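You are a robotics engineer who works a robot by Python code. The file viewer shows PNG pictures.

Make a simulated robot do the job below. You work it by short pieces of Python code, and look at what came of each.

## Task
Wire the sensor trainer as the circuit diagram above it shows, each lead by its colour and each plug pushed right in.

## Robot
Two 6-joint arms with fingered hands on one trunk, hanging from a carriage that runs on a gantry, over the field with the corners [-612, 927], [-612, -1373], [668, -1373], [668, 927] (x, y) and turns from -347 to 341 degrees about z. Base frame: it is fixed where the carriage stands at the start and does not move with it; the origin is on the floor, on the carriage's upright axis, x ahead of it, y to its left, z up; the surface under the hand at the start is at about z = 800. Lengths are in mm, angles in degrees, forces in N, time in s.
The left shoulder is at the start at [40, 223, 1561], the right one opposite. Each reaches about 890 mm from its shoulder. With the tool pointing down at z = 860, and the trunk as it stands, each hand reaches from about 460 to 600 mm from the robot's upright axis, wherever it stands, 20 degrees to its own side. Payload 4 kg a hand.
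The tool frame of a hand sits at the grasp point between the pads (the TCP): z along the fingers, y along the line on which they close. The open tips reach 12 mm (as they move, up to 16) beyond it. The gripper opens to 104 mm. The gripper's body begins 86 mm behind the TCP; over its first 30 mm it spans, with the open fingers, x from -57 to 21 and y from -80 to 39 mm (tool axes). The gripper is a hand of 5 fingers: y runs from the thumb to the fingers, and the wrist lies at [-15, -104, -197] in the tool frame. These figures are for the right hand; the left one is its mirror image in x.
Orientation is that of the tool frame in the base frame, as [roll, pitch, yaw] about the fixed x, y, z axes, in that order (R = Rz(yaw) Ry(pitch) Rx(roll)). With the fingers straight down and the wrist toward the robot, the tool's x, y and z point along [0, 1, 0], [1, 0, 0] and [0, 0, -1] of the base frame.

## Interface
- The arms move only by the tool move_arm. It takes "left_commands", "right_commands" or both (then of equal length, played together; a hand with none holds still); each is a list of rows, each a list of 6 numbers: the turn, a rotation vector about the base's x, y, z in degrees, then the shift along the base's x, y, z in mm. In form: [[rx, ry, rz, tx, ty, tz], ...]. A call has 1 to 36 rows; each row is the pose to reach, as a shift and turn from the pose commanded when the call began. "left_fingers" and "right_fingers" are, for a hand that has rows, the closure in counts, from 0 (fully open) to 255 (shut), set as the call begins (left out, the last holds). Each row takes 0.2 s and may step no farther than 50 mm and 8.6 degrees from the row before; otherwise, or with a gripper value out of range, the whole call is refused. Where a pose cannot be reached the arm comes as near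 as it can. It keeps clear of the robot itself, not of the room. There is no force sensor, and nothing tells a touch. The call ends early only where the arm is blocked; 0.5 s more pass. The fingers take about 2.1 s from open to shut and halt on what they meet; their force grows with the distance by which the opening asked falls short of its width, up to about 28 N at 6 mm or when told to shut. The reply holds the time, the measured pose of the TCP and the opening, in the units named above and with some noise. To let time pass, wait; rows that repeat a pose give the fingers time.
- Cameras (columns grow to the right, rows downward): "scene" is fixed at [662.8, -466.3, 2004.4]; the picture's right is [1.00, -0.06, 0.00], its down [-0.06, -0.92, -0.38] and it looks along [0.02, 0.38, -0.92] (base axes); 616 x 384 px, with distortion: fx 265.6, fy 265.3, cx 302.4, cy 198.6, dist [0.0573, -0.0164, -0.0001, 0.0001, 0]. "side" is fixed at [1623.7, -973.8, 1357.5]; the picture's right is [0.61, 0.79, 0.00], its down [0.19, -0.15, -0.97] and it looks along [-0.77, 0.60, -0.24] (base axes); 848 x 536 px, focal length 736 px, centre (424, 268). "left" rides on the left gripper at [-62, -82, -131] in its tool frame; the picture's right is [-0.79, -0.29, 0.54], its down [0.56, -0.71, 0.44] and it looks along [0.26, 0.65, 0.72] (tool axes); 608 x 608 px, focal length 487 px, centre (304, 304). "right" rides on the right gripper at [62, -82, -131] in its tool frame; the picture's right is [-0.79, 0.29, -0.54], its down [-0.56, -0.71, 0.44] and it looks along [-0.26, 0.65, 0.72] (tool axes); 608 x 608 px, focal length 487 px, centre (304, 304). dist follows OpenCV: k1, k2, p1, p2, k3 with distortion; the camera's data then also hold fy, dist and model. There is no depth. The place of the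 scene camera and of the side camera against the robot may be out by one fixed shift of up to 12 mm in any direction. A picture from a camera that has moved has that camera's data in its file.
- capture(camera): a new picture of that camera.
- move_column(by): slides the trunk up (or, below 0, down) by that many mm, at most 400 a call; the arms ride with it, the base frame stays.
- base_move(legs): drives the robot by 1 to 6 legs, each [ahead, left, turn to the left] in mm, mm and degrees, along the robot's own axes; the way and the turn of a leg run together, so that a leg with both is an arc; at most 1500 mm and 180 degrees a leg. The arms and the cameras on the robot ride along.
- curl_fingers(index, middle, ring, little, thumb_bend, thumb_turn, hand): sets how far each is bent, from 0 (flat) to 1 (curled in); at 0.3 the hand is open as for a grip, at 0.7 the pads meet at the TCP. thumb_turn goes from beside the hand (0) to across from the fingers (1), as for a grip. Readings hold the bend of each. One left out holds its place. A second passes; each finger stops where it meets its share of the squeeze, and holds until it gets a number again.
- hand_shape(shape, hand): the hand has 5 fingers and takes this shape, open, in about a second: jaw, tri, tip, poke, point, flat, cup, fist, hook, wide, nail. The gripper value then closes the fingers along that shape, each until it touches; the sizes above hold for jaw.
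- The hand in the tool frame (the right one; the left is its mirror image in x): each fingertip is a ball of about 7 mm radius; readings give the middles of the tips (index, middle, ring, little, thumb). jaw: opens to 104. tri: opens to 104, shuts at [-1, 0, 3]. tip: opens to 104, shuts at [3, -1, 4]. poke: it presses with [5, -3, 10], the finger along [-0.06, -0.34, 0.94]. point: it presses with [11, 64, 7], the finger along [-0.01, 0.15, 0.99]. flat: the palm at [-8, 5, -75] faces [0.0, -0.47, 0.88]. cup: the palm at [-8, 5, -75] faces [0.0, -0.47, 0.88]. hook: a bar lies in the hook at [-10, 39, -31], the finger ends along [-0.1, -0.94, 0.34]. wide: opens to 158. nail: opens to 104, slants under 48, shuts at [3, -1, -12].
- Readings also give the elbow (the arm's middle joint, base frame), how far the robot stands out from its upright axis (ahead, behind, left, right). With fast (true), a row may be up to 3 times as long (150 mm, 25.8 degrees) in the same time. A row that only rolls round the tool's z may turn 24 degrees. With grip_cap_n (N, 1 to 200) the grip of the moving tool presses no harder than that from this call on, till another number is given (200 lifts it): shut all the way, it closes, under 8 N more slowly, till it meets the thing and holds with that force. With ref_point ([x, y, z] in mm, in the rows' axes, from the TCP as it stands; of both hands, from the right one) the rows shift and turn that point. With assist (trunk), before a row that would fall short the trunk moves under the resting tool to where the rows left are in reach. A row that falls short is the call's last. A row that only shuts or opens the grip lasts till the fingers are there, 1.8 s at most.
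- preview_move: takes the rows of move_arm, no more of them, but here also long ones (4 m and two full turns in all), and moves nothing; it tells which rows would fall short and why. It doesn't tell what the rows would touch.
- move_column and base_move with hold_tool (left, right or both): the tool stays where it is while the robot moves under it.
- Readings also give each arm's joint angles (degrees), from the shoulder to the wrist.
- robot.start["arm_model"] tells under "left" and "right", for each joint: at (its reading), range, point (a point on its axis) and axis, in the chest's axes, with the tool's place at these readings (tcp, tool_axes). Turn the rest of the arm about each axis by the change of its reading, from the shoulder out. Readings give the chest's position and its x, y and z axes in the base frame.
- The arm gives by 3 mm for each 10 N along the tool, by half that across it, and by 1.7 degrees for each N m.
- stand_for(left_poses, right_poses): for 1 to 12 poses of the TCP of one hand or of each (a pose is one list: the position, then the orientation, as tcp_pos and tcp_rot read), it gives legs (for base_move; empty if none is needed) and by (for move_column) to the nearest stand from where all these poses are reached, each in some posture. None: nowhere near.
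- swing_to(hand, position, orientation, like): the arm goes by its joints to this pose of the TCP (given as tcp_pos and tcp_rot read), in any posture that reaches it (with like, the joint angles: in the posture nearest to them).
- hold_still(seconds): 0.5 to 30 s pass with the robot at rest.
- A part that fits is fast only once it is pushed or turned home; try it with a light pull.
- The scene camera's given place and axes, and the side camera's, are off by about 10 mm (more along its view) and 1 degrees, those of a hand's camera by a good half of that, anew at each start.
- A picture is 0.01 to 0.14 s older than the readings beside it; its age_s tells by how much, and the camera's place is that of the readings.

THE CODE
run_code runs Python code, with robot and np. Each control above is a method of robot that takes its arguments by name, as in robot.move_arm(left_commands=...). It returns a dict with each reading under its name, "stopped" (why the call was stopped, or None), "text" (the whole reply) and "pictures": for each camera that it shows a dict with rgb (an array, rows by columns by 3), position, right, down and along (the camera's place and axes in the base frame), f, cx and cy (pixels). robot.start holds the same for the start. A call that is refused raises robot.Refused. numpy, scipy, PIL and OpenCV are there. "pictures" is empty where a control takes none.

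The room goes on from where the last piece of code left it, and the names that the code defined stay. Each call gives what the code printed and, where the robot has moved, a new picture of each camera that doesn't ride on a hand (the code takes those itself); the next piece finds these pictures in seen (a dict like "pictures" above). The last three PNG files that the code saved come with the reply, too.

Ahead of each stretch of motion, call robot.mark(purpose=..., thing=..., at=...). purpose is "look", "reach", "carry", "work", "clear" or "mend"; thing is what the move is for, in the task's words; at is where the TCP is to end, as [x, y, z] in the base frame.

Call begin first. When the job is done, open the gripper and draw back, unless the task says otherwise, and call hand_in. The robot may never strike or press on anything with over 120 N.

Request:
begin()

```text
The code runs in /workdir/runs/start0.
time: 0.0
left_tcp_pos: [592.9, 425.1, 1301.5]
left_tcp_rot: [-180.0, 0.0, 90.0]
left_grip_width: 103.6
left_shape: jaw
left_bend: [0.3, 0.3, 0.3, 0.3, 0.3, 0.98]
left_fingertips: [[-10.8, 58.3, 3.1], [10.0, 59.0, 4.1], [30.9, 59.0, -0.4], [55.2, 55.2, -17.6], [0.9, -58.4, 2.6]]
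left_joint angles: [32.5, 27.8, 0.0, 97.9, 27.7, -92.5, 3.7]
left_elbow: [229.0, 381.8, 1322.2]
right_tcp_pos: [442.4, -395.6, 1301.0]
right_tcp_rot: [-180.0, 0.0, 90.1]
right_grip_width: 103.6
right_shape: jaw
right_bend: [0.3, 0.3, 0.3, 0.3, 0.3, 0.98]
right_fingertips: [[10.3, 57.6, 3.4], [-10.9, 59.6, 3.8], [-31.7, 58.6, 0.3], [-54.9, 54.4, -17.8], [-0.2, -58.9, 1.8]]
right_joint angles: [-11.0, 75.1, 0.0, 134.3, 45.2, -65.7, 47.8]
right_elbow: [53.2, -555.9, 1470.0]
trunk travel left (down, up): [-734.0, 66.0]
robot x, y, heading: [-0.0, -0.5, -0.4]
stands out: [668.0, 94.0, 487.0, 633.0]
chest position: [-0.2, -0.7, 1561.0]
chest axes: [[1.0, 0.0, 0.0], [0.0, 1.0, 0.0], [0.0, 0.0, 1.0]]
at 0 s; pictures: scene, side
```

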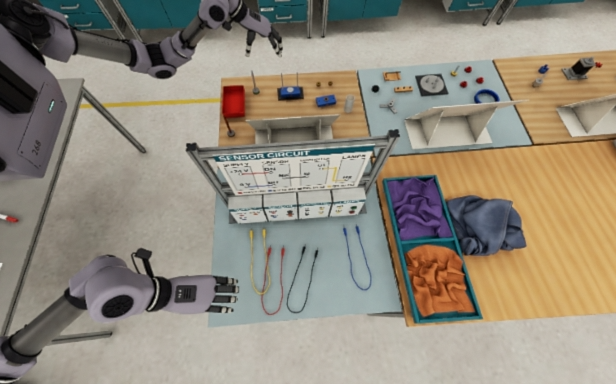

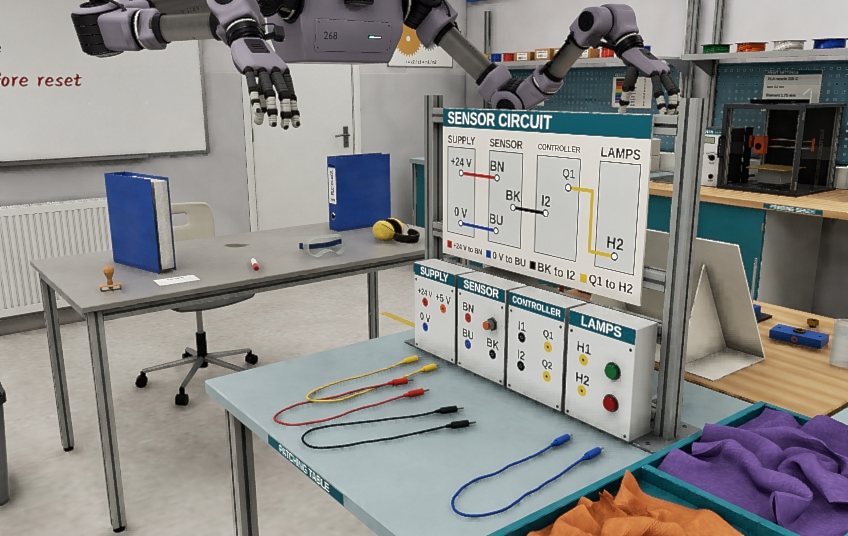

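```python
import numpy as np, cv2, json
from PIL import Image
s=robot.start
print(s.keys())
for k,v in s.items():
    if k not in('pictures','text'): print(k, v)
for c,p in s['pictures'].items():
    print(c,{k:(v if k!='rgb' else v.shape) for k,v in p.items()})
def zoom(p,box,sc,name):
    im=Image.fromarray(p['rgb'] if isinstance(p,dict) else p).crop(box)
    im=im.resize((int(im.width*sc),int(im.height*sc)),Image.LANCZOS); im.save(name)
zoom(s['pictures']['side'],(380,80,720,460),3.2,'a.png')
zoom(s['pictures']['scene'],(180,120,420,330),5,'b.png')
zoom(s['pictures']['side'],(250,330,650,536),3.5,'c.png')
```

```text
dict_keys(['stopped', 'text', 'time', 'left_tcp_pos', 'left_tcp_rot', 'left_grip_width', 'left_shape', 'left_bend', 'left_fingertips', 'left_joint angles', 'left_elbow', 'right_tcp_pos', 'right_tcp_rot', 'right_grip_width', 'right_shape', 'right_bend', 'right_fingertips', 'right_joint angles', 'right_elbow', 'trunk travel left (down, up)', 'robot x, y, heading', 'stands out', 'chest position', 'chest axes', 'pictures', 'arm_model'])
stopped None
time 0.0
left_tcp_pos [592.9, 425.1, 1301.5]
left_tcp_rot [-180.0, 0.0, 90.0]
left_grip_width 103.6
left_shape jaw
left_bend [0.3, 0.3, 0.3, 0.3, 0.3, 0.98]
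left_fingertips [[-10.8, 58.3, 3.1], [10.0, 59.0, 4.1], [30.9, 59.0, -0.4], [55.2, 55.2, -17.6], [0.9, -58.4, 2.6]]
left_joint angles [32.5, 27.8, 0.0, 97.9, 27.7, -92.5, 3.7]
left_elbow [229.0, 381.8, 1322.2]
right_tcp_pos [442.4, -395.6, 1301.0]
right_tcp_rot [-180.0, 0.0, 90.1]
right_grip_width 103.6
right_shape jaw
right_bend [0.3, 0.3, 0.3, 0.3, 0.3, 0.98]
right_fingertips [[10.3, 57.6, 3.4], [-10.9, 59.6, 3.8], [-31.7, 58.6, 0.3], [-54.9, 54.4, -17.8], [-0.2, -58.9, 1.8]]
right_joint angles [-11.0, 75.1, 0.0, 134.3, 45.2, -65.7, 47.8]
right_elbow [53.2, -555.9, 1470.0]
trunk travel left (down, up) [-734.0, 66.0]
robot x, y, heading [-0.0, -0.5, -0.4]
stands out [668.0, 94.0, 487.0, 633.0]
chest position [-0.2, -0.7, 1561.0]
chest axes [[1.0, 0.0, 0.0], [0.0, 1.0, 0.0], [0.0, 0.0, 1.0]]
arm_model {'left': {'at': [32.51, 27.75, 0.0, 97.93, 27.68, -92.53, 3.7], 'range': [[-66.0, 170.0], [-23.0, 147.0], [0.0, 0.0], [2.0, 144.0], [-164.0, 164.0], [-115.0, 115.0], [-172.0, 172.0]], 'point': [[40.0, 152.4, 0.0], [40.0, 223.0, 0.0], [89.1, 271.1, -77.0], [229.2, 383.2, -240.5], [323.1, 390.8, -197.9], [487.9, 439.8, -62.0], [521.0, 439.8, -105.9]], 'axis': [[0.0, -1.0, 0.0], [0.8433, 0.0, 0.5375], [0.0, 0.0, 0.0], [0.2503, -0.885, -0.3927], [-0.7696, 0.0642, -0.6353], [-0.0513, -0.9979, -0.0388], [-0.6019, -0.0001, 0.7985]], 'slides': [False, False, False, False, False, False, False], 'tcp': [592.4, 424.8, -259.2], 'tool_axes': [[-0.0002, 1.0, 0.0], [1.0, 0.0002, 0.0001], [0.0001, 0.0, -1.0]]}, 'right': {'at': [-11.02, 75.14, 0.0, 134.29, 45.2, -65.67, 47.82], 'range': [[-66.0, 170.0], [-23.0, 147.0], [0.0, 0.0], [2.0, 144.0], [-164.0, 164.0], [-115.0, 115.0], [-172.0, 172.0]], 'point': [[40.0, -152.3, 0.0], [40.0, -223.0, 0.0], [34.9, -322.8, -26.0], [52.8, -555.6, -92.4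], [145.4, -509.8, -98.0], [337.1, -410.1, -61.9], [370.2, -410.1, -105.9]], 'axis': [[0.0, -1.0, 0.0], [-0.9816, 0.0, 0.1911], [0.0, 0.0, 0.0], [0.1847, -0.2565, 0.9487], [0.7368, 0.675, 0.039], [0.5916, -0.6716, 0.446], [0.6017, -0.0003, -0.7987]], 'slides': [False, False, False, False, False, False, False], 'tcp': [441.6, -395.1, -259.2], 'tool_axes': [[0.0003, 1.0, -0.0001], [1.0, -0.0003, -0.0001], [-0.0001, -0.0001, -1.0]]}}
scene {'position': array([ 662.8, -466.3, 2004.4]), 'right': array([ 0.998 , -0.0638,  0.    ]), 'down': array([-0.0589, -0.9211, -0.3848]), 'along': array([ 0.0245,  0.384 , -0.923 ]), 'f': 265.6, 'cx': 302.4, 'cy': 198.6, 'fy': 265.3, 'dist': array([ 0.0573, -0.0164, -0.0001,  0.0001,  0.    ]), 'model': 'radial', 'age_s': 0.093, 'rgb': (384, 616, 3)}
right {'position': array([ 359.9, -333.8, 1434.5]), 'right': array([ 0.2896, -0.7881,  0.5432]), 'down': array([-0.7052, -0.5594, -0.4355]), 'along': array([ 0.6471, -0.257 , -0.7179]), 'f': 487.1, 'cx': 304.0, 'cy': 304.0, 'age_s': 0.044, 'rgb': (608, 608, 3)}
left {'position': array([ 509.9,  362.5, 1433.6]), 'right': array([-0.29  , -0.7887, -0.542 ]), 'down': array([-0.7053,  0.559 , -0.436 ]), 'along': array([ 0.6469,  0.2558, -0.7184]), 'f': 487.1, 'cx': 304.0, 'cy': 304.0, 'age_s': 0.037, 'rgb': (608, 608, 3)}
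side {'position': array([1623.7, -973.8, 1357.5]), 'right': array([0.6128, 0.7902, 0.    ]), 'down': array([ 0.1872, -0.1451, -0.9715]), 'along': array([-0.7678,  0.5953, -0.2369]), 'f': 736.3, 'cx': 424.0, 'cy': 268.0, 'age_s': 0.104, 'rgb': (536, 848, 3)}
at 0 s; pictures: a.png, b.png, c.png
```

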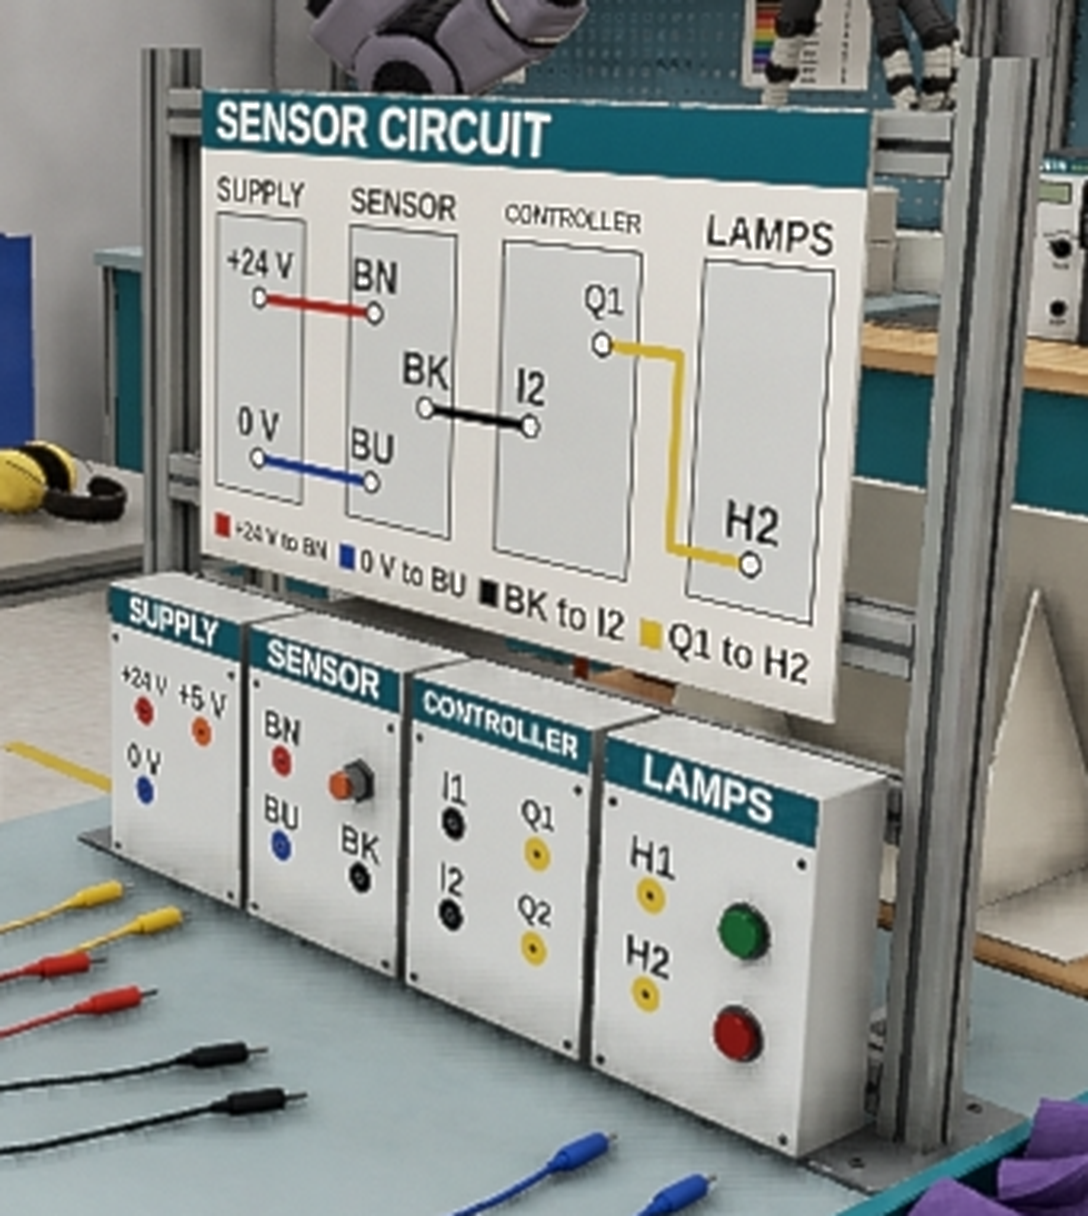

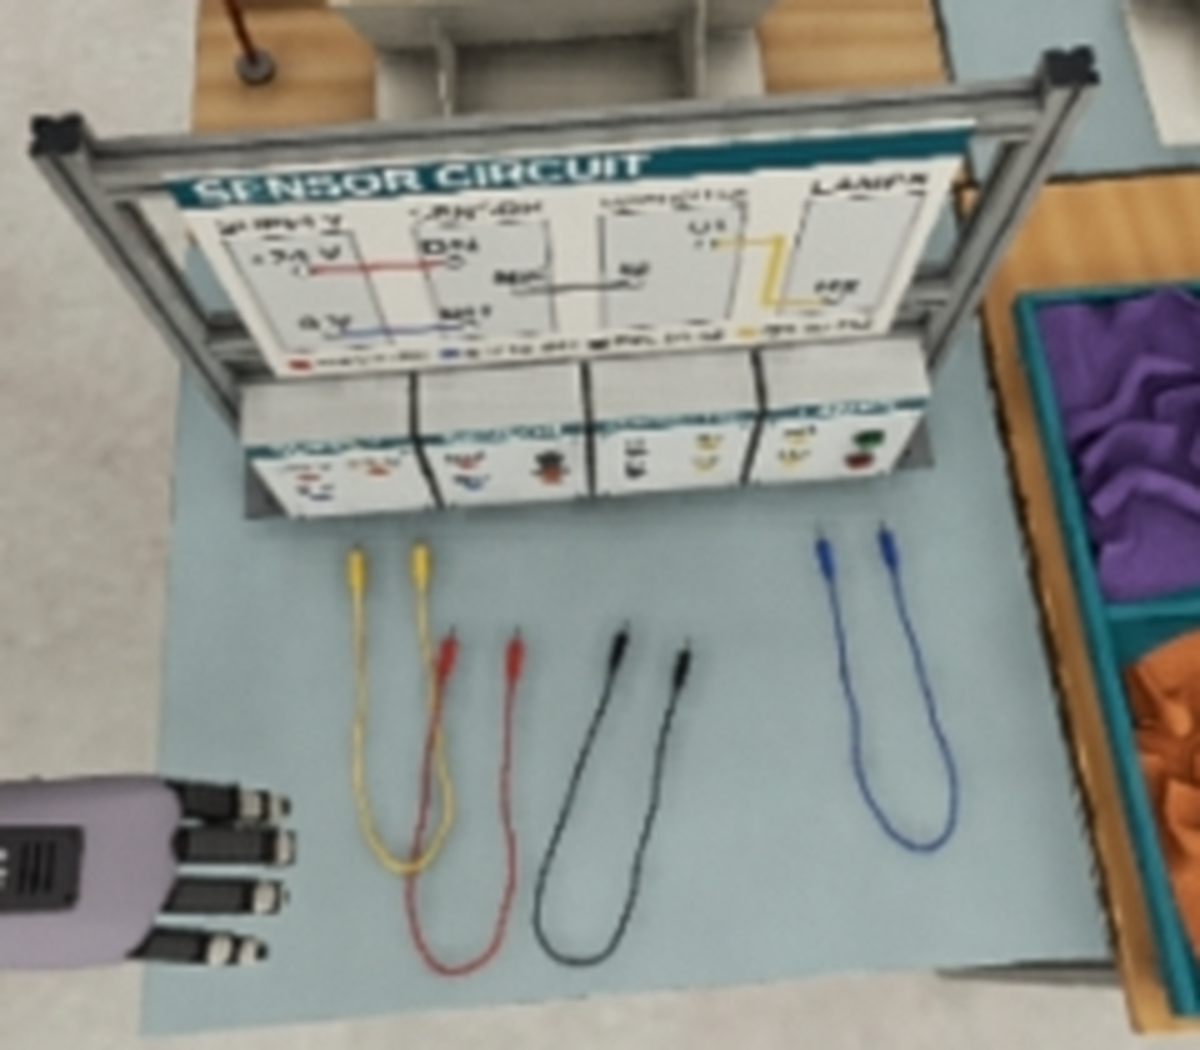

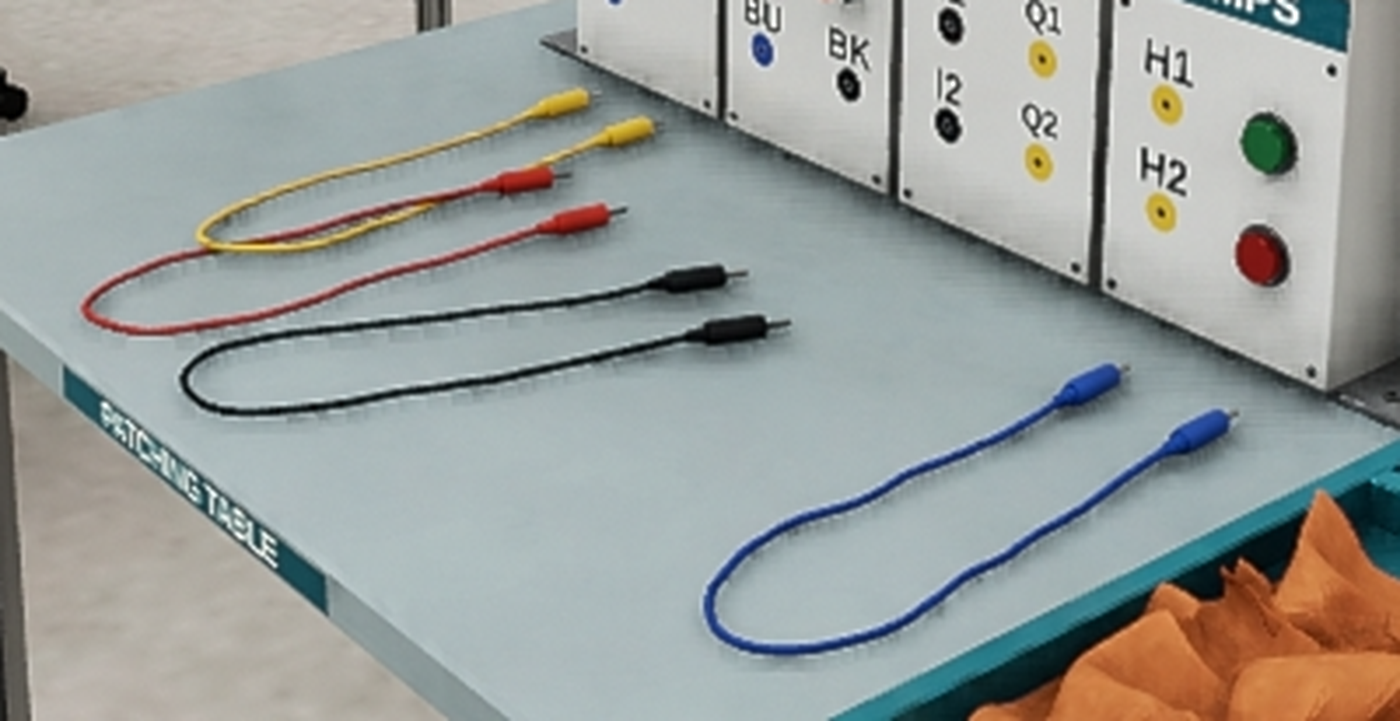

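```python
from scipy.spatial.transform import Rotation as Rot
from scipy.optimize import least_squares
np.set_printoptions(precision=2,suppress=True,linewidth=150)
def ray(p,uv):
    u,v=uv
    if 'dist' in p and p.get('dist') is not None:
        K=np.array([[p['f'],0,p['cx']],[0,p.get('fy',p['f']),p['cy']],[0,0,1.]])
        x,y=cv2.undistortPoints(np.array([[[u,v]]],float),K,np.array(p['dist'],float))[0,0]
    else:
        x=(u-p['cx'])/p['f']; y=(v-p['cy'])/p['f']
    d=x*np.array(p['right'])+y*np.array(p['down'])+np.array(p['along'])
    return np.array(p['position'],float),d/np.linalg.norm(d)
def proj(p,X):
    X=np.atleast_2d(X)-np.array(p['position'])
    x=X@p['right'];y=X@p['down'];z=X@p['along']
    x=x/z;y=y/z
    if 'dist' in p:
        k=p['dist'];r2=x*x+y*y;s=1+k[0]*r2+k[1]*r2*r2
        x=x*s;y=y*s
    return np.c_[p['cx']+p['f']*x,p['cy']+p.get('fy',p['f'])*y].squeeze()
def tri(*obs):
    A=np.zeros((3,3));b=np.zeros(3)
    rs=[ray(p,uv) for p,uv in obs]
    for o,d in rs:
        M=np.eye(3)-np.outer(d,d);A+=M;b+=M@o
    X=np.linalg.solve(A,b)
    return X,[float(np.linalg.norm(np.cross(X-o,d))) for o,d in rs]
def onplane(p,uv,ax,val):
    o,d=ray(p,uv);return o+d*(val-o[ax])/d[ax]
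sc=s['pictures']['scene'];sd=s['pictures']['side']
A=lambda u,v:(380+u/3.2,80+v/3.2)
B=lambda u,v:(180+u/5,120+v/5)
C=lambda u,v:(250+u/3.5,330+v/3.5)
pts={'24V':(A(145,711),B(309,477)),'5V':(A(202,731),B(376,469)),'0V':(A(145,790),B(322,495)),'BN':(A(282,761),B(467,464)),'BU':(A(282,846),B(476,484)),
'I1':(A(453,823),B(635,453)),'I2':(A(451,914),B(637,472)),'Q1':(A(537,853),B(708,446)),'Q2':(A(533,948),B(705,465)),'H1':(A(651,895),B(798,440)),'H2':(A(646,993),B(791,460)),
'y1':(C(565,103),B(357,568)),'y2':(C(628,131),B(421,563)),'r1':(C(526,179),B(447,657)),'r2':(C(582,218),B(515,657)),'k1':(C(697,278),B(620,648)),'k2':(C(737,328),B(683,667)),'b1':(C(1094,383),B(824,555)),'b2':(C(1202,430),B(887,548)),
'blcorner':(A(113,848),B(288,517)),'brcorner':(A(797,1156),B(886,472)),'tr':(A(822,799),B(925,398)),'tl':(A(110,587),B(245,448)),'postL':(A(170,48),B(57,135)),'postR':(A(1000,58),B(1070,65))}
P0={}
for k,(a,b) in pts.items():
    X,e=tri((sd,a),(sc,b));P0[k]=X;print(k,X,np.round(e,1))
Image.fromarray(np.hstack([s['pictures']['left']['rgb'],s['pictures']['right']['rgb']])).save('a.png')
```

```text
24V [432.66 -63.37 914.97] [13.3 13.3]
5V [489.74 -60.17 914.08] [12.5 12.5]
0V [432.35 -62.19 859.88] [12.5 12.5]
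BN [568.64 -60.52 913.33] [12.4 12.4]
BU [571.03 -60.97 858.72] [12. 12.]
I1 [716.   -59.53 912.31] [12.5 12.5]
I2 [718.02 -59.29 857.99] [11.3 11.3]
Q1 [780.15 -57.74 912.  ] [11.7 11.7]
Q2 [780.5  -56.65 856.42] [10.6 10.6]
H1 [860.08 -56.85 910.91] [11.7 11.7]
H2 [860.41 -56.28 855.99] [11.2 11.2]
y1 [ 454.87 -116.7   805.62] [12.7 12.7]
y2 [ 514.1  -115.7   805.67] [12.9 12.9]
r1 [ 536.62 -204.77  806.27] [12.6 12.6]
r2 [ 596.93 -209.85  805.01] [11.1 11.1]
k1 [ 691.94 -208.26  804.13] [10.6 10.6]
k2 [ 747.46 -229.01  803.81] [10.5 10.5]
b1 [ 888.98 -132.66  800.46] [11. 11.]
b2 [ 949.12 -129.23  800.15] [11.5 11.5]
blcorner [391.54 -61.52 807.09] [15.1 15.1]
brcorner [959.56 -54.36 800.41] [11.9 11.9]
tr [957.51 -53.77 987.76] [13.2 13.2]
tl [397.11 -64.03 993.07] [12.3 12.3]
postL [ 374.37    4.17 1341.02] [12.2 12.2]
postR [ 978.92   16.47 1336.99] [10.9 10.9]
at 0 s; pictures: a.png
```

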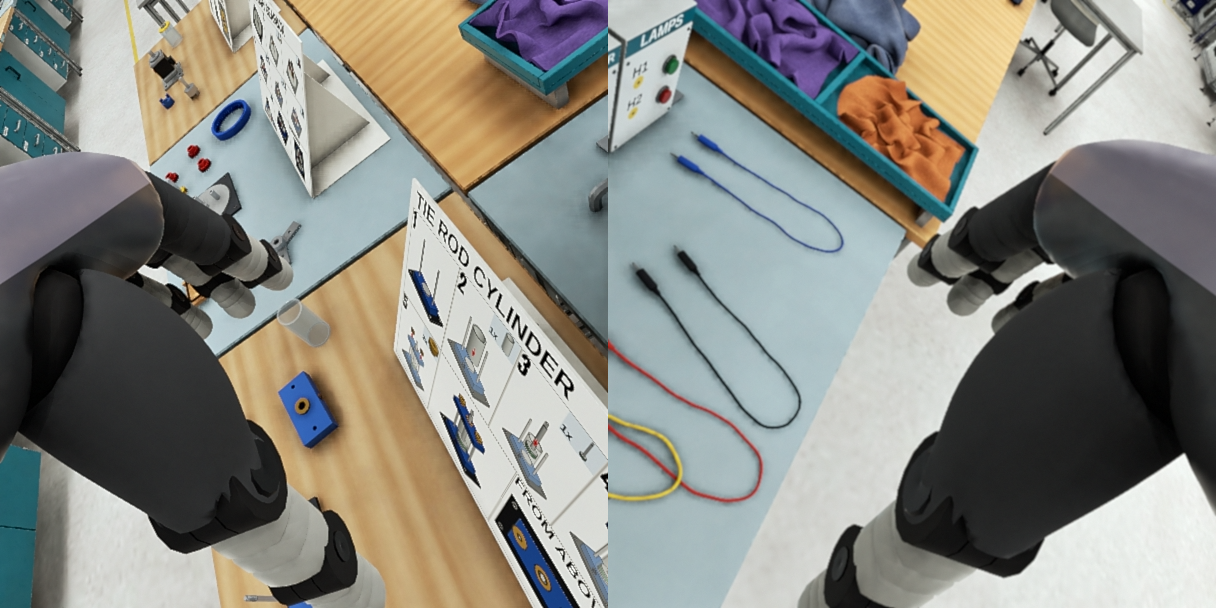

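```python
def grab(cam,n=4):
    ps=[];rs=[]
    for i in range(n):
        r=robot.capture(camera=cam);ps.append(r['pictures'][cam]);rs.append(r)
    p=dict(ps[-1]);p['rgb']=np.clip(np.mean([q['rgb'].astype(float) for q in ps],0)+.5,0,255).astype(np.uint8)
    p['position']=np.mean([q['position'] for q in ps],0)
    M=Rot.from_matrix([np.c_[q['right'],q['down'],q['along']] for q in ps]).mean().as_matrix()
    p['right'],p['down'],p['along']=M.T
    p['all']=[np.r_[q['position'],q['along']] for q in ps]
    p['reads']=[{k:v for k,v in r.items() if k not in('pictures','text')} for r in rs]
    return p
R0=grab('right',8);sd=grab('side',6);sc=grab('scene',6)
np.set_printoptions(precision=4)
print(np.array(R0['all']))
for r in R0['reads']: print(r.get('time'),r.get('right_tcp_pos'),r.get('right_tcp_rot'),r.get('right_joint angles'),r.get('robot x, y, heading'))
np.set_printoptions(precision=2)
zoom(R0,(0,0,200,320),4,'a.png')
zoom(R0,(0,320,200,520),4,'b.png')
zoom(sd,(280,340,500,440),6,'c.png')
```

```text
[[ 359.9    -333.8    1434.5       0.6471   -0.257    -0.7179]
 [ 359.9    -333.8    1434.5       0.6471   -0.257    -0.7179]
 [ 359.9    -333.8    1434.5       0.6471   -0.257    -0.7179]
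 [ 359.9    -333.8    1434.5       0.6471   -0.257    -0.7179]
 [ 359.9    -333.8    1434.5       0.6471   -0.257    -0.7179]
 [ 359.9    -333.8    1434.5       0.6471   -0.257    -0.7179]
 [ 359.9    -333.8    1434.5       0.6471   -0.257    -0.7179]
 [ 359.9    -333.8    1434.5       0.6471   -0.257    -0.7179]]
None None None None None
None None None None None
None None None None None
None None None None None
None None None None None
None None None None None
None None None None None
None None None None None
at 0 s; pictures: a.png, b.png, c.png
```

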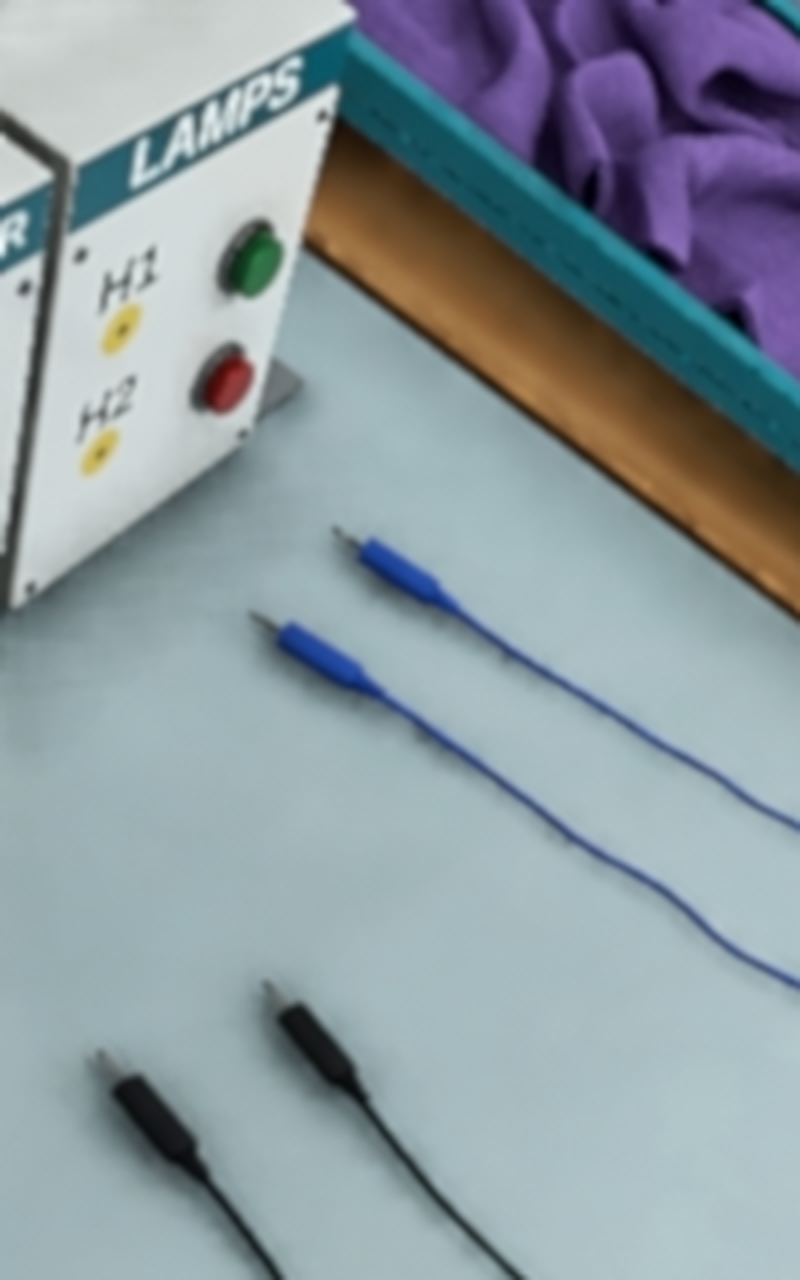

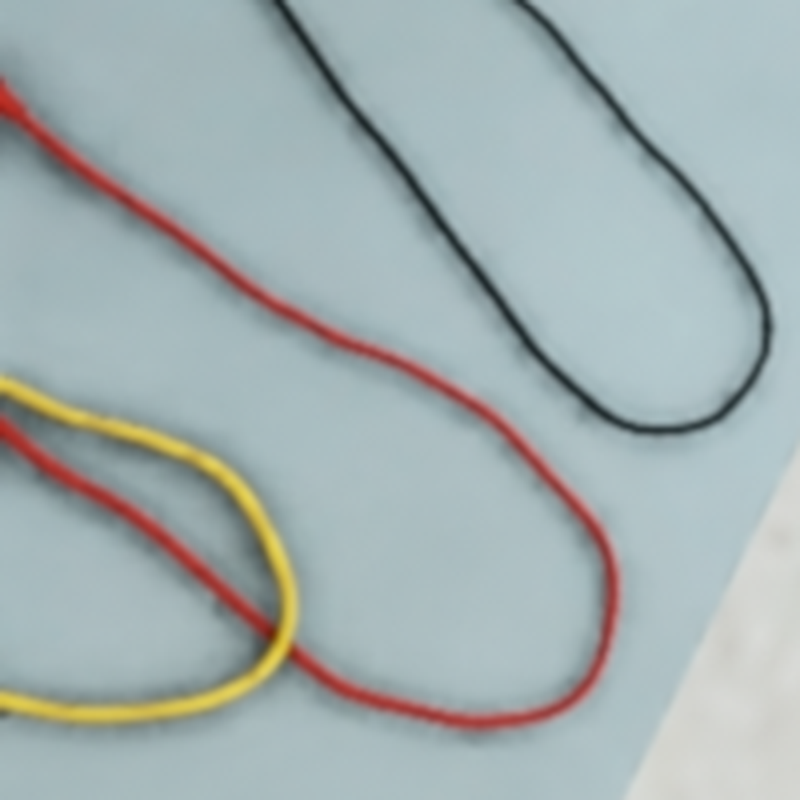

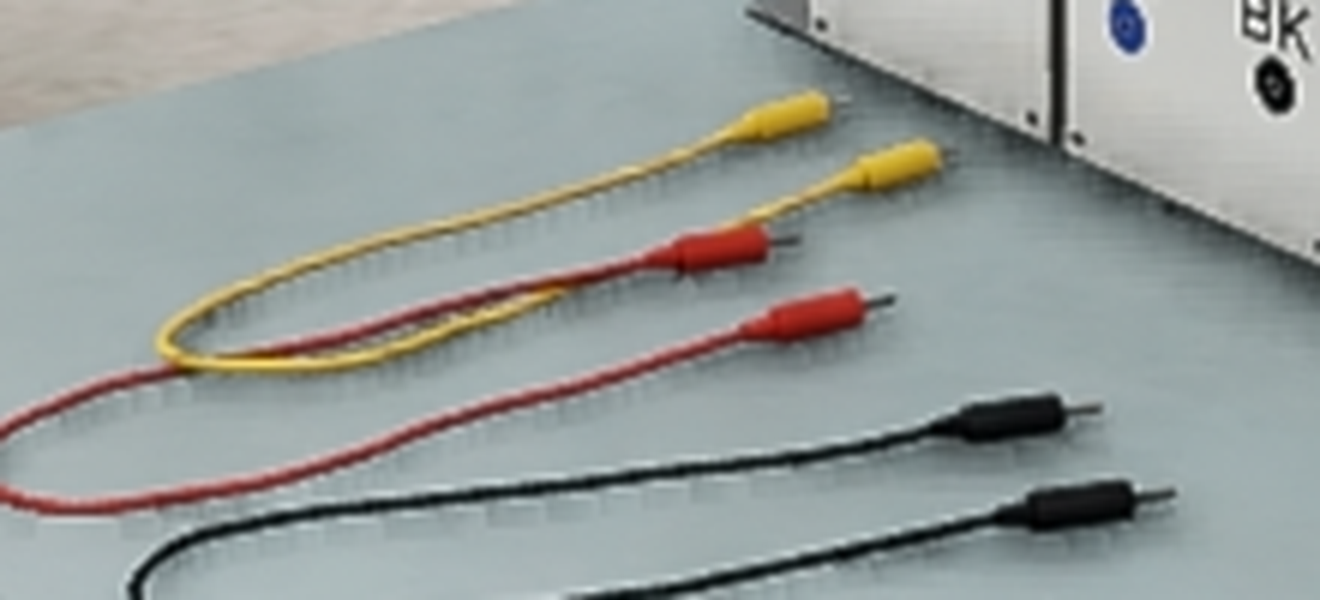

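```python
AM=s['arm_model']
def fk(q,side='right',full=False):
    m=AM[side];T=np.eye(4);pts=[]
    for i in range(7):
        ax=np.array(m['axis'][i]);p=np.array(m['point'][i])
        pts.append(T[:3,:3]@p+T[:3,3])
        if i==2: continue
        R=Rot.from_rotvec(ax/np.linalg.norm(ax)*np.radians(q[i]-m['at'][i])).as_matrix()
        D=np.eye(4);D[:3,:3]=R;D[:3,3]=p-R@p;T=T@D
    pos=T[:3,:3]@np.array(m['tcp'])+T[:3,3];R=T[:3,:3]@np.array(m['tool_axes']).T
    return (pos,R,np.array(pts)) if full else (pos,R)
idx=[0,1,3,4,5,6]
def ik(pos,R,q0,side='right'):
    rg=np.array(AM[side]['range'])[idx]
    def f(x):
        q=np.zeros(7);q[idx]=x;p,Rr=fk(q,side)
        return np.r_[p-pos,200*Rot.from_matrix(Rr@R.T).as_rotvec()]
    r=least_squares(f,np.clip(np.array(q0)[idx],rg[:,0]+.1,rg[:,1]-.1),bounds=(rg[:,0],rg[:,1]),max_nfev=40,xtol=1e-4,ftol=1e-4)
    q=np.zeros(7);q[idx]=r.x
    return q,np.linalg.norm(r.fun)
Rx=lambda a:Rot.from_euler('x',a,degrees=True).as_matrix()
Ry=lambda a:Rot.from_euler('y',a,degrees=True).as_matrix()
Rz=lambda a:Rot.from_euler('z',a,degrees=True).as_matrix()
RD=np.array([[0,1,0],[1,0,0],[0,0,-1.]]).T
def Rh(tilt=25,yaw=0,roll=0): return Rz(yaw)@Ry(roll)@Rx(tilt)@RD
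print(Rh(25), Rh(25,0,20)@[62,-82,-131], Rh(25)@[62,-82,-131])
poses=[([455,-120,800],Rh()),([536,-210,800],Rh(25,-25)),([536,-210,800],Rh(25,20)),([747,-232,800],Rh(25,-12)),([949,-133,800],Rh(25,10)),([432,-80,857],Rh()),([432,-80,930],Rh(25,0,15)),([860,-80,857],Rh(25,0,15)),([700,-200,980],Rh())]
import time;t=time.time()
res=[]
rg=np.array(AM['right']['range'])
for bx in(300,400,500):
  for by in(-500,-620):
    for h in(45,60,75):
      for cz in(1320,1420):
        q=[10,30,0,90,45,-65,47];mm=1e9;qs=[]
        for p,R in poses:
            q,e=ik(Rz(-h)@(np.array(p)-[bx,by,cz]),Rz(-h)@R,q)
            m=min(np.min((q-rg[:,0])[idx]),np.min((rg[:,1]-q)[idx]),abs(q[5]),q[3]-20) if e<1 else -e
            mm=min(mm,m);qs.append(q)
            if mm<0:break
        res.append((mm,bx,by,h,cz,np.array(qs)))
res.sort(key=lambda r:-r[0])
for r in res[:8]: print(r[:5])
print(res[0][5].round(0),time.time()-t)
zoom(sc,(90,230,260,340),7,'a.png');zoom(sd,(180,0,400,140),5,'b.png');zoom(sd,(540,0,720,120),6,'c.png')
```

```text
[[ 0.    1.    0.  ]
 [ 0.91  0.    0.42]
 [ 0.42  0.   -0.91]] [-27.49   0.83 164.23] [-82.     0.83 144.93]
(np.float64(-33.20025046345994), 300, -620, 75, 1420)
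(np.float64(-51.42825366881514), 300, -500, 75, 1420)
(np.float64(-74.5995694520784), 300, -500, 60, 1420)
(np.float64(-78.17504468970913), 300, -620, 60, 1420)
(np.float64(-89.66768439121475), 400, -620, 75, 1420)
(np.float64(-94.99992468196695), 300, -500, 45, 1420)
(np.float64(-95.88781977516294), 300, -620, 75, 1320)
(np.float64(-98.0055445207768), 400, -500, 75, 1420)
[[ 30. -23.   0.   2. -97. -52. 169.]] 2.2116127014160156
at 0 s; pictures: a.png, b.png, c.png
```

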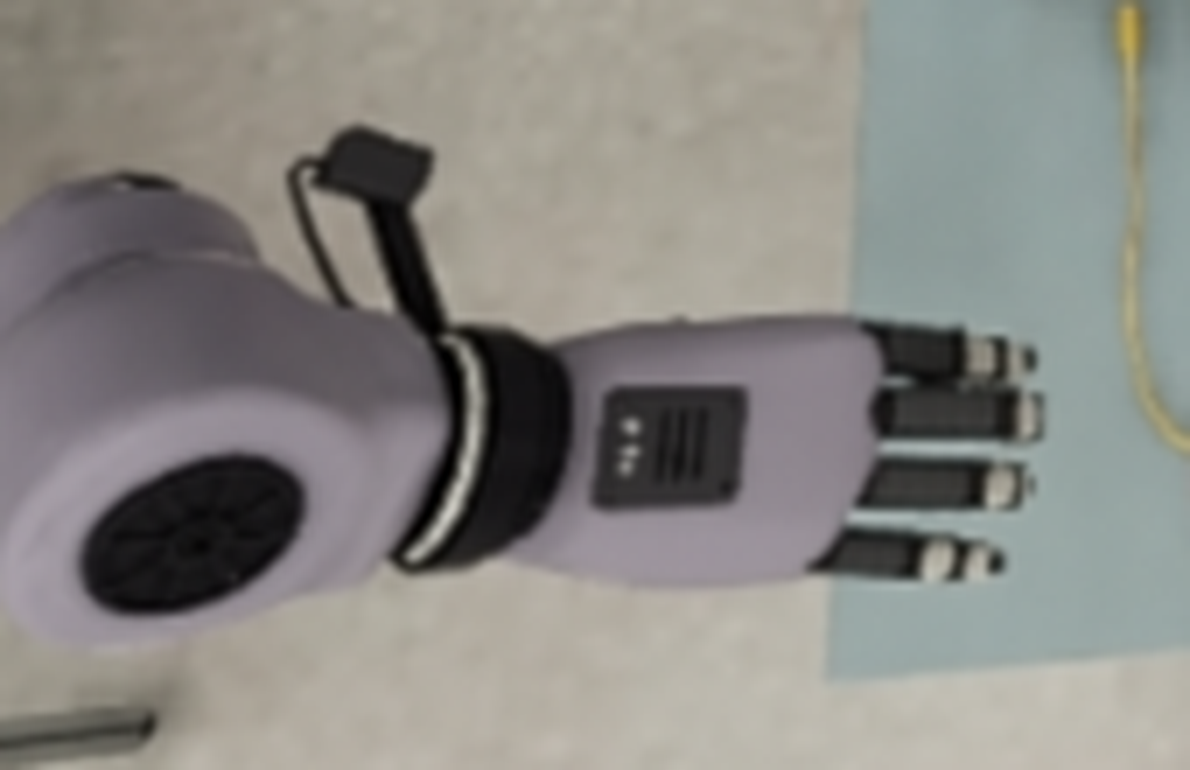

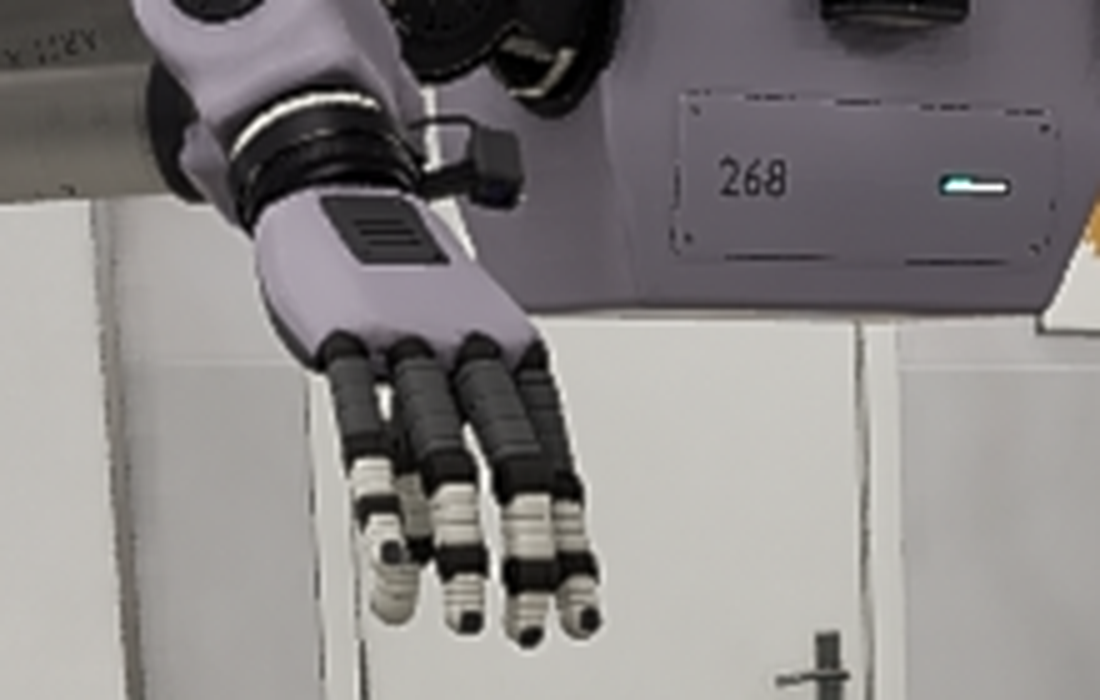

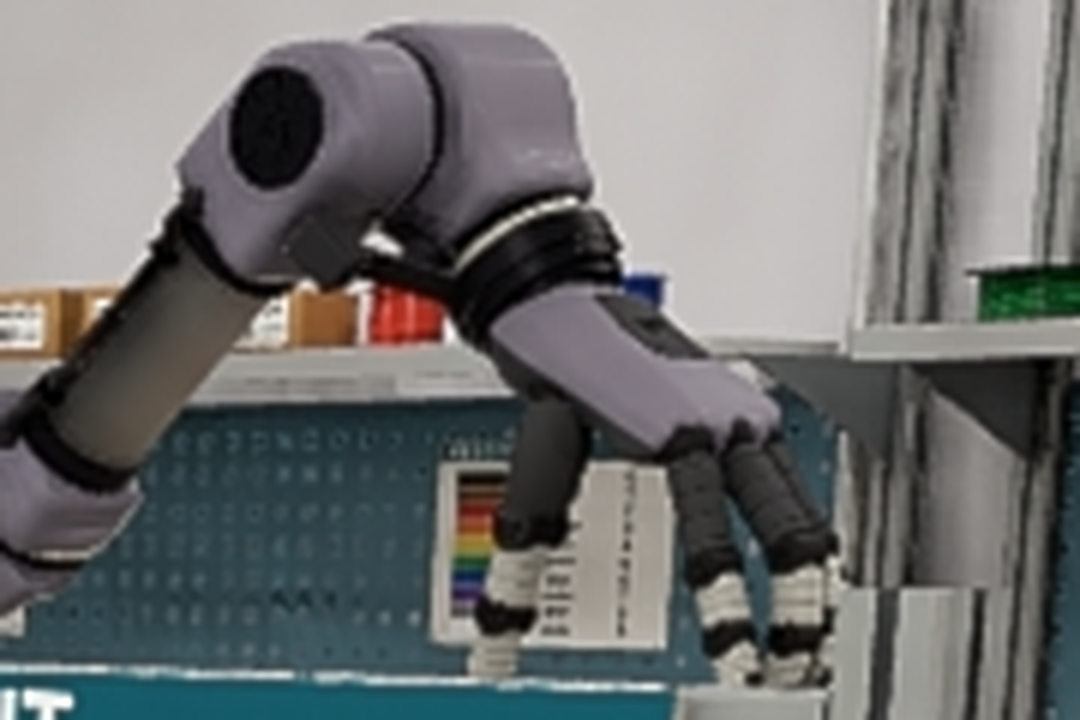

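```python
t=time.time()
res=[]
for bx in(50,150,250,350):
  for by in(-350,-450,-550,-650):
    for h in(30,45,60,75,90):
      for cz in(1300,1400):
        q=[10,30,0,90,45,-65,47];mm=1e9;qs=[]
        # quick wrist distance test
        ok=True
        for p,R in poses:
            w=Rz(-h)@(np.array(p)+R@[-15,-104,-197]-[bx,by,cz])-[40,-223,0]
            if np.linalg.norm(w)>660 or w[1]>150: ok=False
        if not ok: continue
        for p,R in poses:
            q,e=ik(Rz(-h)@(np.array(p)-[bx,by,cz]),Rz(-h)@R,q)
            m=min(np.min((q-rg[:,0])[idx]),np.min((rg[:,1]-q)[idx]),abs(q[5]),q[3]-20) if e<1 else -e
            mm=min(mm,m);qs.append(q)
            if mm<0:break
        res.append((mm,bx,by,h,cz,np.array(qs)))
res.sort(key=lambda r:-r[0])
for r in res[:14]: print(r[:5])
print(res[0][5].round(0),time.time()-t)
p,R,pts_=fk(AM['right']['at'],full=True);print(pts_)
```

```text
(np.float64(-0.6943868845987105), 150, -350, 90, 1400)
(np.float64(-2.3920543810194115), 250, -450, 90, 1400)
(np.float64(-3.5046231700047974), 150, -350, 90, 1300)
(np.float64(-9.417529326828562), 250, -650, 90, 1300)
(np.float64(-10.776727723141946), 250, -350, 90, 1400)
(np.float64(-11.68194724806956), 250, -550, 90, 1400)
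(np.float64(-18.468872046108025), 150, -350, 75, 1300)
(np.float64(-20.464894107318294), 150, -450, 75, 1300)
(np.float64(-26.665450367850593), 250, -550, 90, 1300)
(np.float64(-32.89996418227417), 150, -550, 90, 1300)
(np.float64(-52.748730166540106), 250, -450, 90, 1300)
(np.float64(-57.560968409187836), 250, -350, 90, 1300)
(np.float64(-69.54186494221004), 150, -450, 90, 1300)
[[-37. -10.   0.  97. -63. -48. 130.]
 [-43.  -2.   0.  99. -52. -64. 149.]
 [-55.  15.   0.  96. -65. -29. 149.]
 [-52.  36.   0.  87. -33. -43. 165.]
 [ -8.  44.   0.  19. -19.  14. 124.]] 1.6109082698822021
[[  40.  -152.3    0. ]
 [  40.  -223.     0. ]
 [  34.9 -322.8  -26. ]
 [  52.8 -555.6  -92.4]
 [ 145.4 -509.8  -98. ]
 [ 337.1 -410.1  -61.9]
 [ 370.2 -410.1 -105.9]]
at 0 s; pictures: none, as the robot has not moved
```

```python
def evalstand(bx,by,h,cz,poses=poses):
    q=[-30,0,0,97,-60,-50,130];ms=[];qs=[]
    for p,R in poses:
        q,e=ik(Rz(-h)@(np.array(p)-[bx,by,cz]),Rz(-h)@R,q)
        ms.append(min(np.min((q-rg[:,0])[idx]),np.min((rg[:,1]-q)[idx]),-q[5]-8,q[3]-20) if e<1 else -e);qs.append(q)
    return min(ms),np.array(qs)
t=time.time();res=[]
for bx in(200,250,300):
  for by in(-480,-560):
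    for h in(80,90,100):
      for cz in(1150,1225,1300):
        m,qs=evalstand(bx,by,h,cz);res.append((round(m,1),bx,by,h,cz,qs))
res.sort(key=lambda r:-r[0])
for r in res[:12]: print(r[:5])
print(res[0][5].round(0),time.time()-t)
for nm,uv in dict(deskFR=(424,262),deskFL=(84,306),deskBL=(30,260),binder2=(388,226),binder2l=(332,231),binder1=(172,268),ear=(400,240)).items():
    print(nm,onplane(sd,uv,2,740))
for nm,uv in dict(deskcorner=(82,79),deskedge=(5,335)).items(): print(nm,onplane(sc,uv,2,740))
for nm,uv in dict(tFL=(208,326),tFR=(402,312),tBL=(219,150),wBL=(222,78)).items(): print(nm,onplane(sc,uv,2,800))
print('board',tri((sd,A(203,92)),(sc,B(168,178))),tri((sd,A(868,112)),(sc,B(975,120))),tri((sd,A(835,720)),(sc,B(885,340))))
```

```text
(np.float64(-7.9), 200, -560, 90, 1300)
(np.float64(-25.9), 200, -560, 90, 1225)
(np.float64(-26.0), 250, -560, 100, 1300)
(np.float64(-35.6), 200, -480, 90, 1300)
(np.float64(-36.6), 300, -560, 100, 1300)
(np.float64(-43.7), 250, -480, 100, 1300)
(np.float64(-47.1), 250, -560, 90, 1300)
(np.float64(-52.9), 200, -560, 100, 1300)
(np.float64(-56.5), 200, -560, 80, 1300)
(np.float64(-63.5), 250, -560, 90, 1225)
(np.float64(-66.2), 200, -480, 100, 1300)
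(np.float64(-71.3), 250, -560, 90, 1150)
[[ -6. -20.   0.  94. -60. -67. 106.]
 [-12. -13.   0. 101. -56. -85. 124.]
 [-26.  -1.   0. 115. -33. -57.  88.]
 [-25.  32.   0. 104. -15. -74. 130.]
 [  1.  47.   0.  58.  17. -34.  87.]
 [  2. -23.   0.  95. -60. -74. 100.]
 [  8. -23.   0. 110. -45. -92.  88.]
 [  5.  47.   0.  77.  25. -63.  98.]
 [-33.  67.   0. 135.   8. -94. 142.]] 16.8814058303833
deskFR [-451.04  634.99  740.  ]
deskFL [-616.01 -494.2   740.  ]
deskBL [-1371.15  -498.97   740.  ]
binder2 [-1127.24   948.78   740.  ]
binder2l [-1179.57   680.73   740.  ]
binder1 [-924.37 -126.94  740.  ]
ear [-831.23  802.4   740.  ]
deskcorner [-590.77  932.25  740.  ]
deskedge [-555.36 -466.28  740.  ]
tFL [ 279.15 -497.27  800.  ]
tFR [1071.29 -496.23  800.  ]
tBL [273.22 340.53 800.  ]
wBL [267.02 841.96 800.  ]
board (array([ 430.41,  -12.32, 1314.32]), [11.37342292867064, 11.373422928670664]) (array([ 923.66,   -2.7 , 1312.48]), [10.14353249275938, 10.143532492759167]) (array([ 927.6 ,   -8.14, 1011.52]), [15.081175119465989, 15.081175119466016])
at 0 s; pictures: none, as the robot has not moved
```

```python
poses=[([455,-120,800],Rh()),([536,-210,800],Rh(25,-25)),([747,-232,800],Rh(25,-12)),([949,-133,800],Rh(25,10)),([432,-80,857],Rh()),([432,-80,925],Rh(25,0,0)),([860,-80,857],Rh(25,0,15)),([692,-215,900],Rh())]
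t=time.time();res=[]
for bx,by,h,cz in [(130,-560,90,1300),(150,-540,90,1320),(150,-500,90,1350),(170,-520,95,1330),(200,-540,100,1330),(220,-520,105,1330),(100,-500,80,1330),(120,-480,85,1350),(180,-580,95,1300),(250,-540,110,1330),(160,-470,95,1350),(60,-450,70,1330)]:
    m,qs=evalstand(bx,by,h,cz,poses);res.append((round(m,1),bx,by,h,cz,qs))
res.sort(key=lambda r:-r[0])
for r in res: print(r[:5], r[5].min(0).round(0), r[5].max(0).round(0))
print(res[0][5].round(0),time.time()-t)
def rpy(R): return Rot.from_matrix(R).as_euler('xyz',degrees=True)
print(robot.stand_for(right_poses=[list(map(float,np.r_[p,rpy(R)])) for p,R in poses]))
```

```text
(np.float64(3.1), 150, -540, 90, 1320) [-46. -20.   0.  37. -56. -84.  65.] [ 13.  64.   0. 121.  30. -25. 149.]
(np.float64(2.0), 150, -500, 90, 1350) [-52. -21.   0.  36. -56. -79.  63.] [  8.  60.   0. 119.  34. -19. 152.]
(np.float64(-3.8), 180, -580, 95, 1300) [-50. -18.   0.  51. -56. -90.  86.] [  7.  72.   0. 125.  32. -29. 159.]
(np.float64(-6.4), 130, -560, 90, 1300) [-47. -16.   0.  17. -52. -87.  42.] [ 33.  74.   0. 120.  38. -22. 155.]
(np.float64(-8.8), 200, -540, 100, 1330) [-64. -18.   0.  57. -57. -88.  98.] [ -4.  68.   0. 126.  34. -20. 172.]
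(np.float64(-8.9), 120, -480, 85, 1350) [-47. -21.   0.  17. -54. -75.  32.] [ 28.  59.   0. 116.  48. -18. 144.]
(np.float64(-10.1), 170, -520, 95, 1330) [-63. -19.   0.  50. -57. -84.  91.] [ -5.  72.   0. 124.  35. -21. 171.]
(np.float64(-14.9), 160, -470, 95, 1350) [-66. -20.   0.  48. -56. -80.  94.] [-15.  64.   0. 121.  35. -14. 169.]
(np.float64(-18.9), 220, -520, 105, 1330) [-66. -19.   0.  60. -59. -89. 101.] [ -9.  81.   0. 129.  18. -15. 172.]
(np.float64(-26.4), 100, -500, 80, 1330) [-28. -23.   0.  15. -53. -76.  36.] [ 37.  48.   0. 114.  34. -19. 121.]
(np.float64(-33.5), 250, -540, 110, 1330) [-66. -17.   0.  64. -59. -93. 105.] [ -7.  78.   0. 131.  19. -20. 172.]
(np.float64(-180.8), 60, -450, 70, 1330) [-13. -23.   0.   2. -51. -70.  23.] [ 60.  36.   0. 109.  34. -18. 113.]
[[ -9. -12.   0.  96. -52. -67. 107.]
 [-15.  -3.   0. 101. -47. -84. 127.]
 [-29.  39.   0.  98. -11. -65. 136.]
 [ 13.  46.   0.  37.  30. -25.  65.]
 [ -2. -17.   0.  98. -55. -73. 100.]
 [  1. -20.   0. 107. -56. -81.  90.]
 [  7.  49.   0.  66.  30. -55.  91.]
 [-46.  64.   0. 121.  -2. -72. 149.]] 3.487241506576538
{'stopped': None, 'text': 'legs: None\nby: None', 'legs': None, 'by': None, 'pictures': {}}
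at 0 s; pictures: scene, side
```

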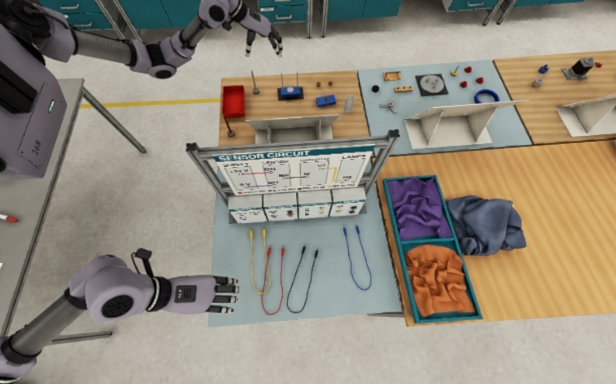

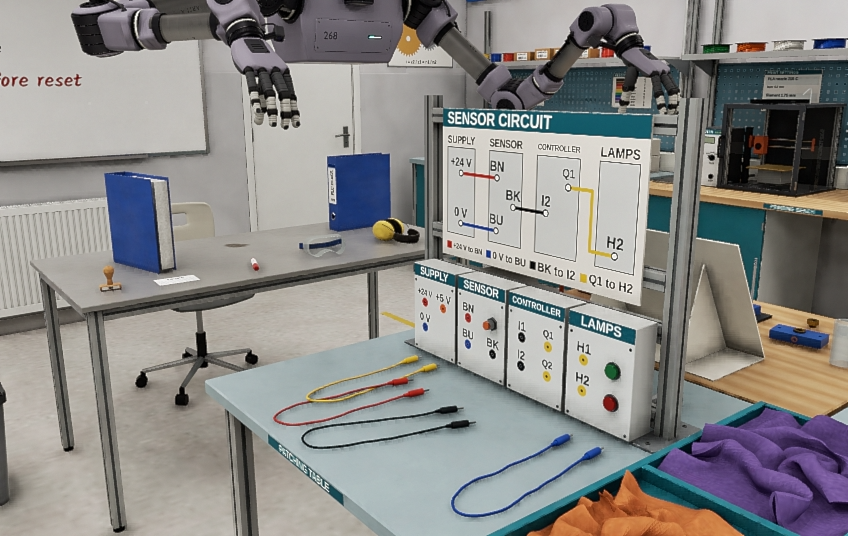

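```python
# simulate base arc with tool held
def arcleg(dx,dy,th):
    t=np.radians(th);V=np.array([[np.sin(t),-(1-np.cos(t))],[1-np.cos(t),np.sin(t)]])/t
    return np.linalg.solve(V,[dx,dy])
leg=arcleg(140,-540,90);print(leg)
H=np.array([660,-250,1160.]);q=AM['right']['at']
for f in np.linspace(0,1,7):
    t_=np.radians(90*f)+1e-9;V=np.array([[np.sin(t_),-(1-np.cos(t_))],[1-np.cos(t_),np.sin(t_)]])/t_
    b=V@leg*f
    q,e=ik(Rz(-90*f)@(H-[b[0],b[1],1561]),Rz(-90*f)@Rh(),q);print(b,q.round(0),round(e,1))
robot.mark(purpose='reach',thing='black lead, first plug',at=[692,-210,800])
r=robot.hand_shape(shape='nail',hand='right');print(r['text'])
R1=grab('right',3);sd1=grab('side',3)
print(R1['position'],R1['along'])
Image.fromarray(R1['rgb']).save('a.png');zoom(sd1,(200,20,340,140),7,'b.png');zoom(grab('scene',3),(120,240,260,330),7,'c.png')
```

```text
[-314.16 -534.07]
[-0. -0.] [ 32.   8.   0.  75.  30. -70.   6.] 0.0
[-40.18 -94.81] [ 25.  16.   0.  84.  27. -67.  21.] 0.0
[ -54.45 -196.79] [ 15.  25.   0.  93.  23. -64.  40.] 0.0
[ -41.84 -298.99] [  1.  34.   0. 102.  17. -61.  63.] 0.0
[  -3.21 -394.45] [-16.  46.   0. 111.   9. -61.  93.] 0.0
[  58.82 -476.65] [-44.  69.   0. 120.   0. -62. 140.] 0.0
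[ 140. -540.] [-56.  70.   0. 129.  -6. -79. 160.] 11.2
time: 0.9
left_tcp_pos: [592.9, 425.1, 1301.5]
left_tcp_rot: [-180.0, 0.0, 90.0]
left_grip_width: 103.6
left_shape: jaw
left_bend: [0.3, 0.3, 0.3, 0.3, 0.3, 0.98]
left_fingertips: [[-10.8, 58.3, 3.1], [10.0, 59.0, 4.1], [30.9, 59.0, -0.4], [55.2, 55.2, -17.6], [0.9, -58.4, 2.6]]
left_joint angles: [32.5, 27.7, 0.0, 97.9, 27.7, -92.5, 3.7]
left_elbow: [229.0, 381.8, 1322.2]
right_tcp_pos: [442.3, -395.6, 1301.1]
right_tcp_rot: [-180.0, 0.0, 90.1]
right_grip_width: 99.0
right_shape: nail
right_bend: [0.32, 0.9, 0.92, 0.92, 0.3, 0.98]
right_fingertips: [[11.4, 56.7, 3.2], [-10.1, -2.8, -41.8], [-26.8, -6.7, -49.9], [-41.2, -11.0, -55.5], [-0.2, -58.9, 1.8]]
right_joint angles: [-11.0, 75.1, 0.0, 134.3, 45.2, -65.7, 47.8]
right_elbow: [53.2, -555.9, 1470.0]
trunk travel left (down, up): [-734.0, 66.0]
robot x, y, heading: [-0.0, -0.5, -0.4]
stands out: [668.0, 94.0, 487.0, 633.0]
chest position: [-0.2, -0.7, 1561.0]
chest axes: [[1.0, 0.0, 0.0], [0.0, 1.0, 0.0], [0.0, 0.0, 1.0]]
[ 359.9 -333.8 1434.5] [ 0.65 -0.26 -0.72]
at 1 s; pictures: scene, side, a.png, b.png, c.png
```

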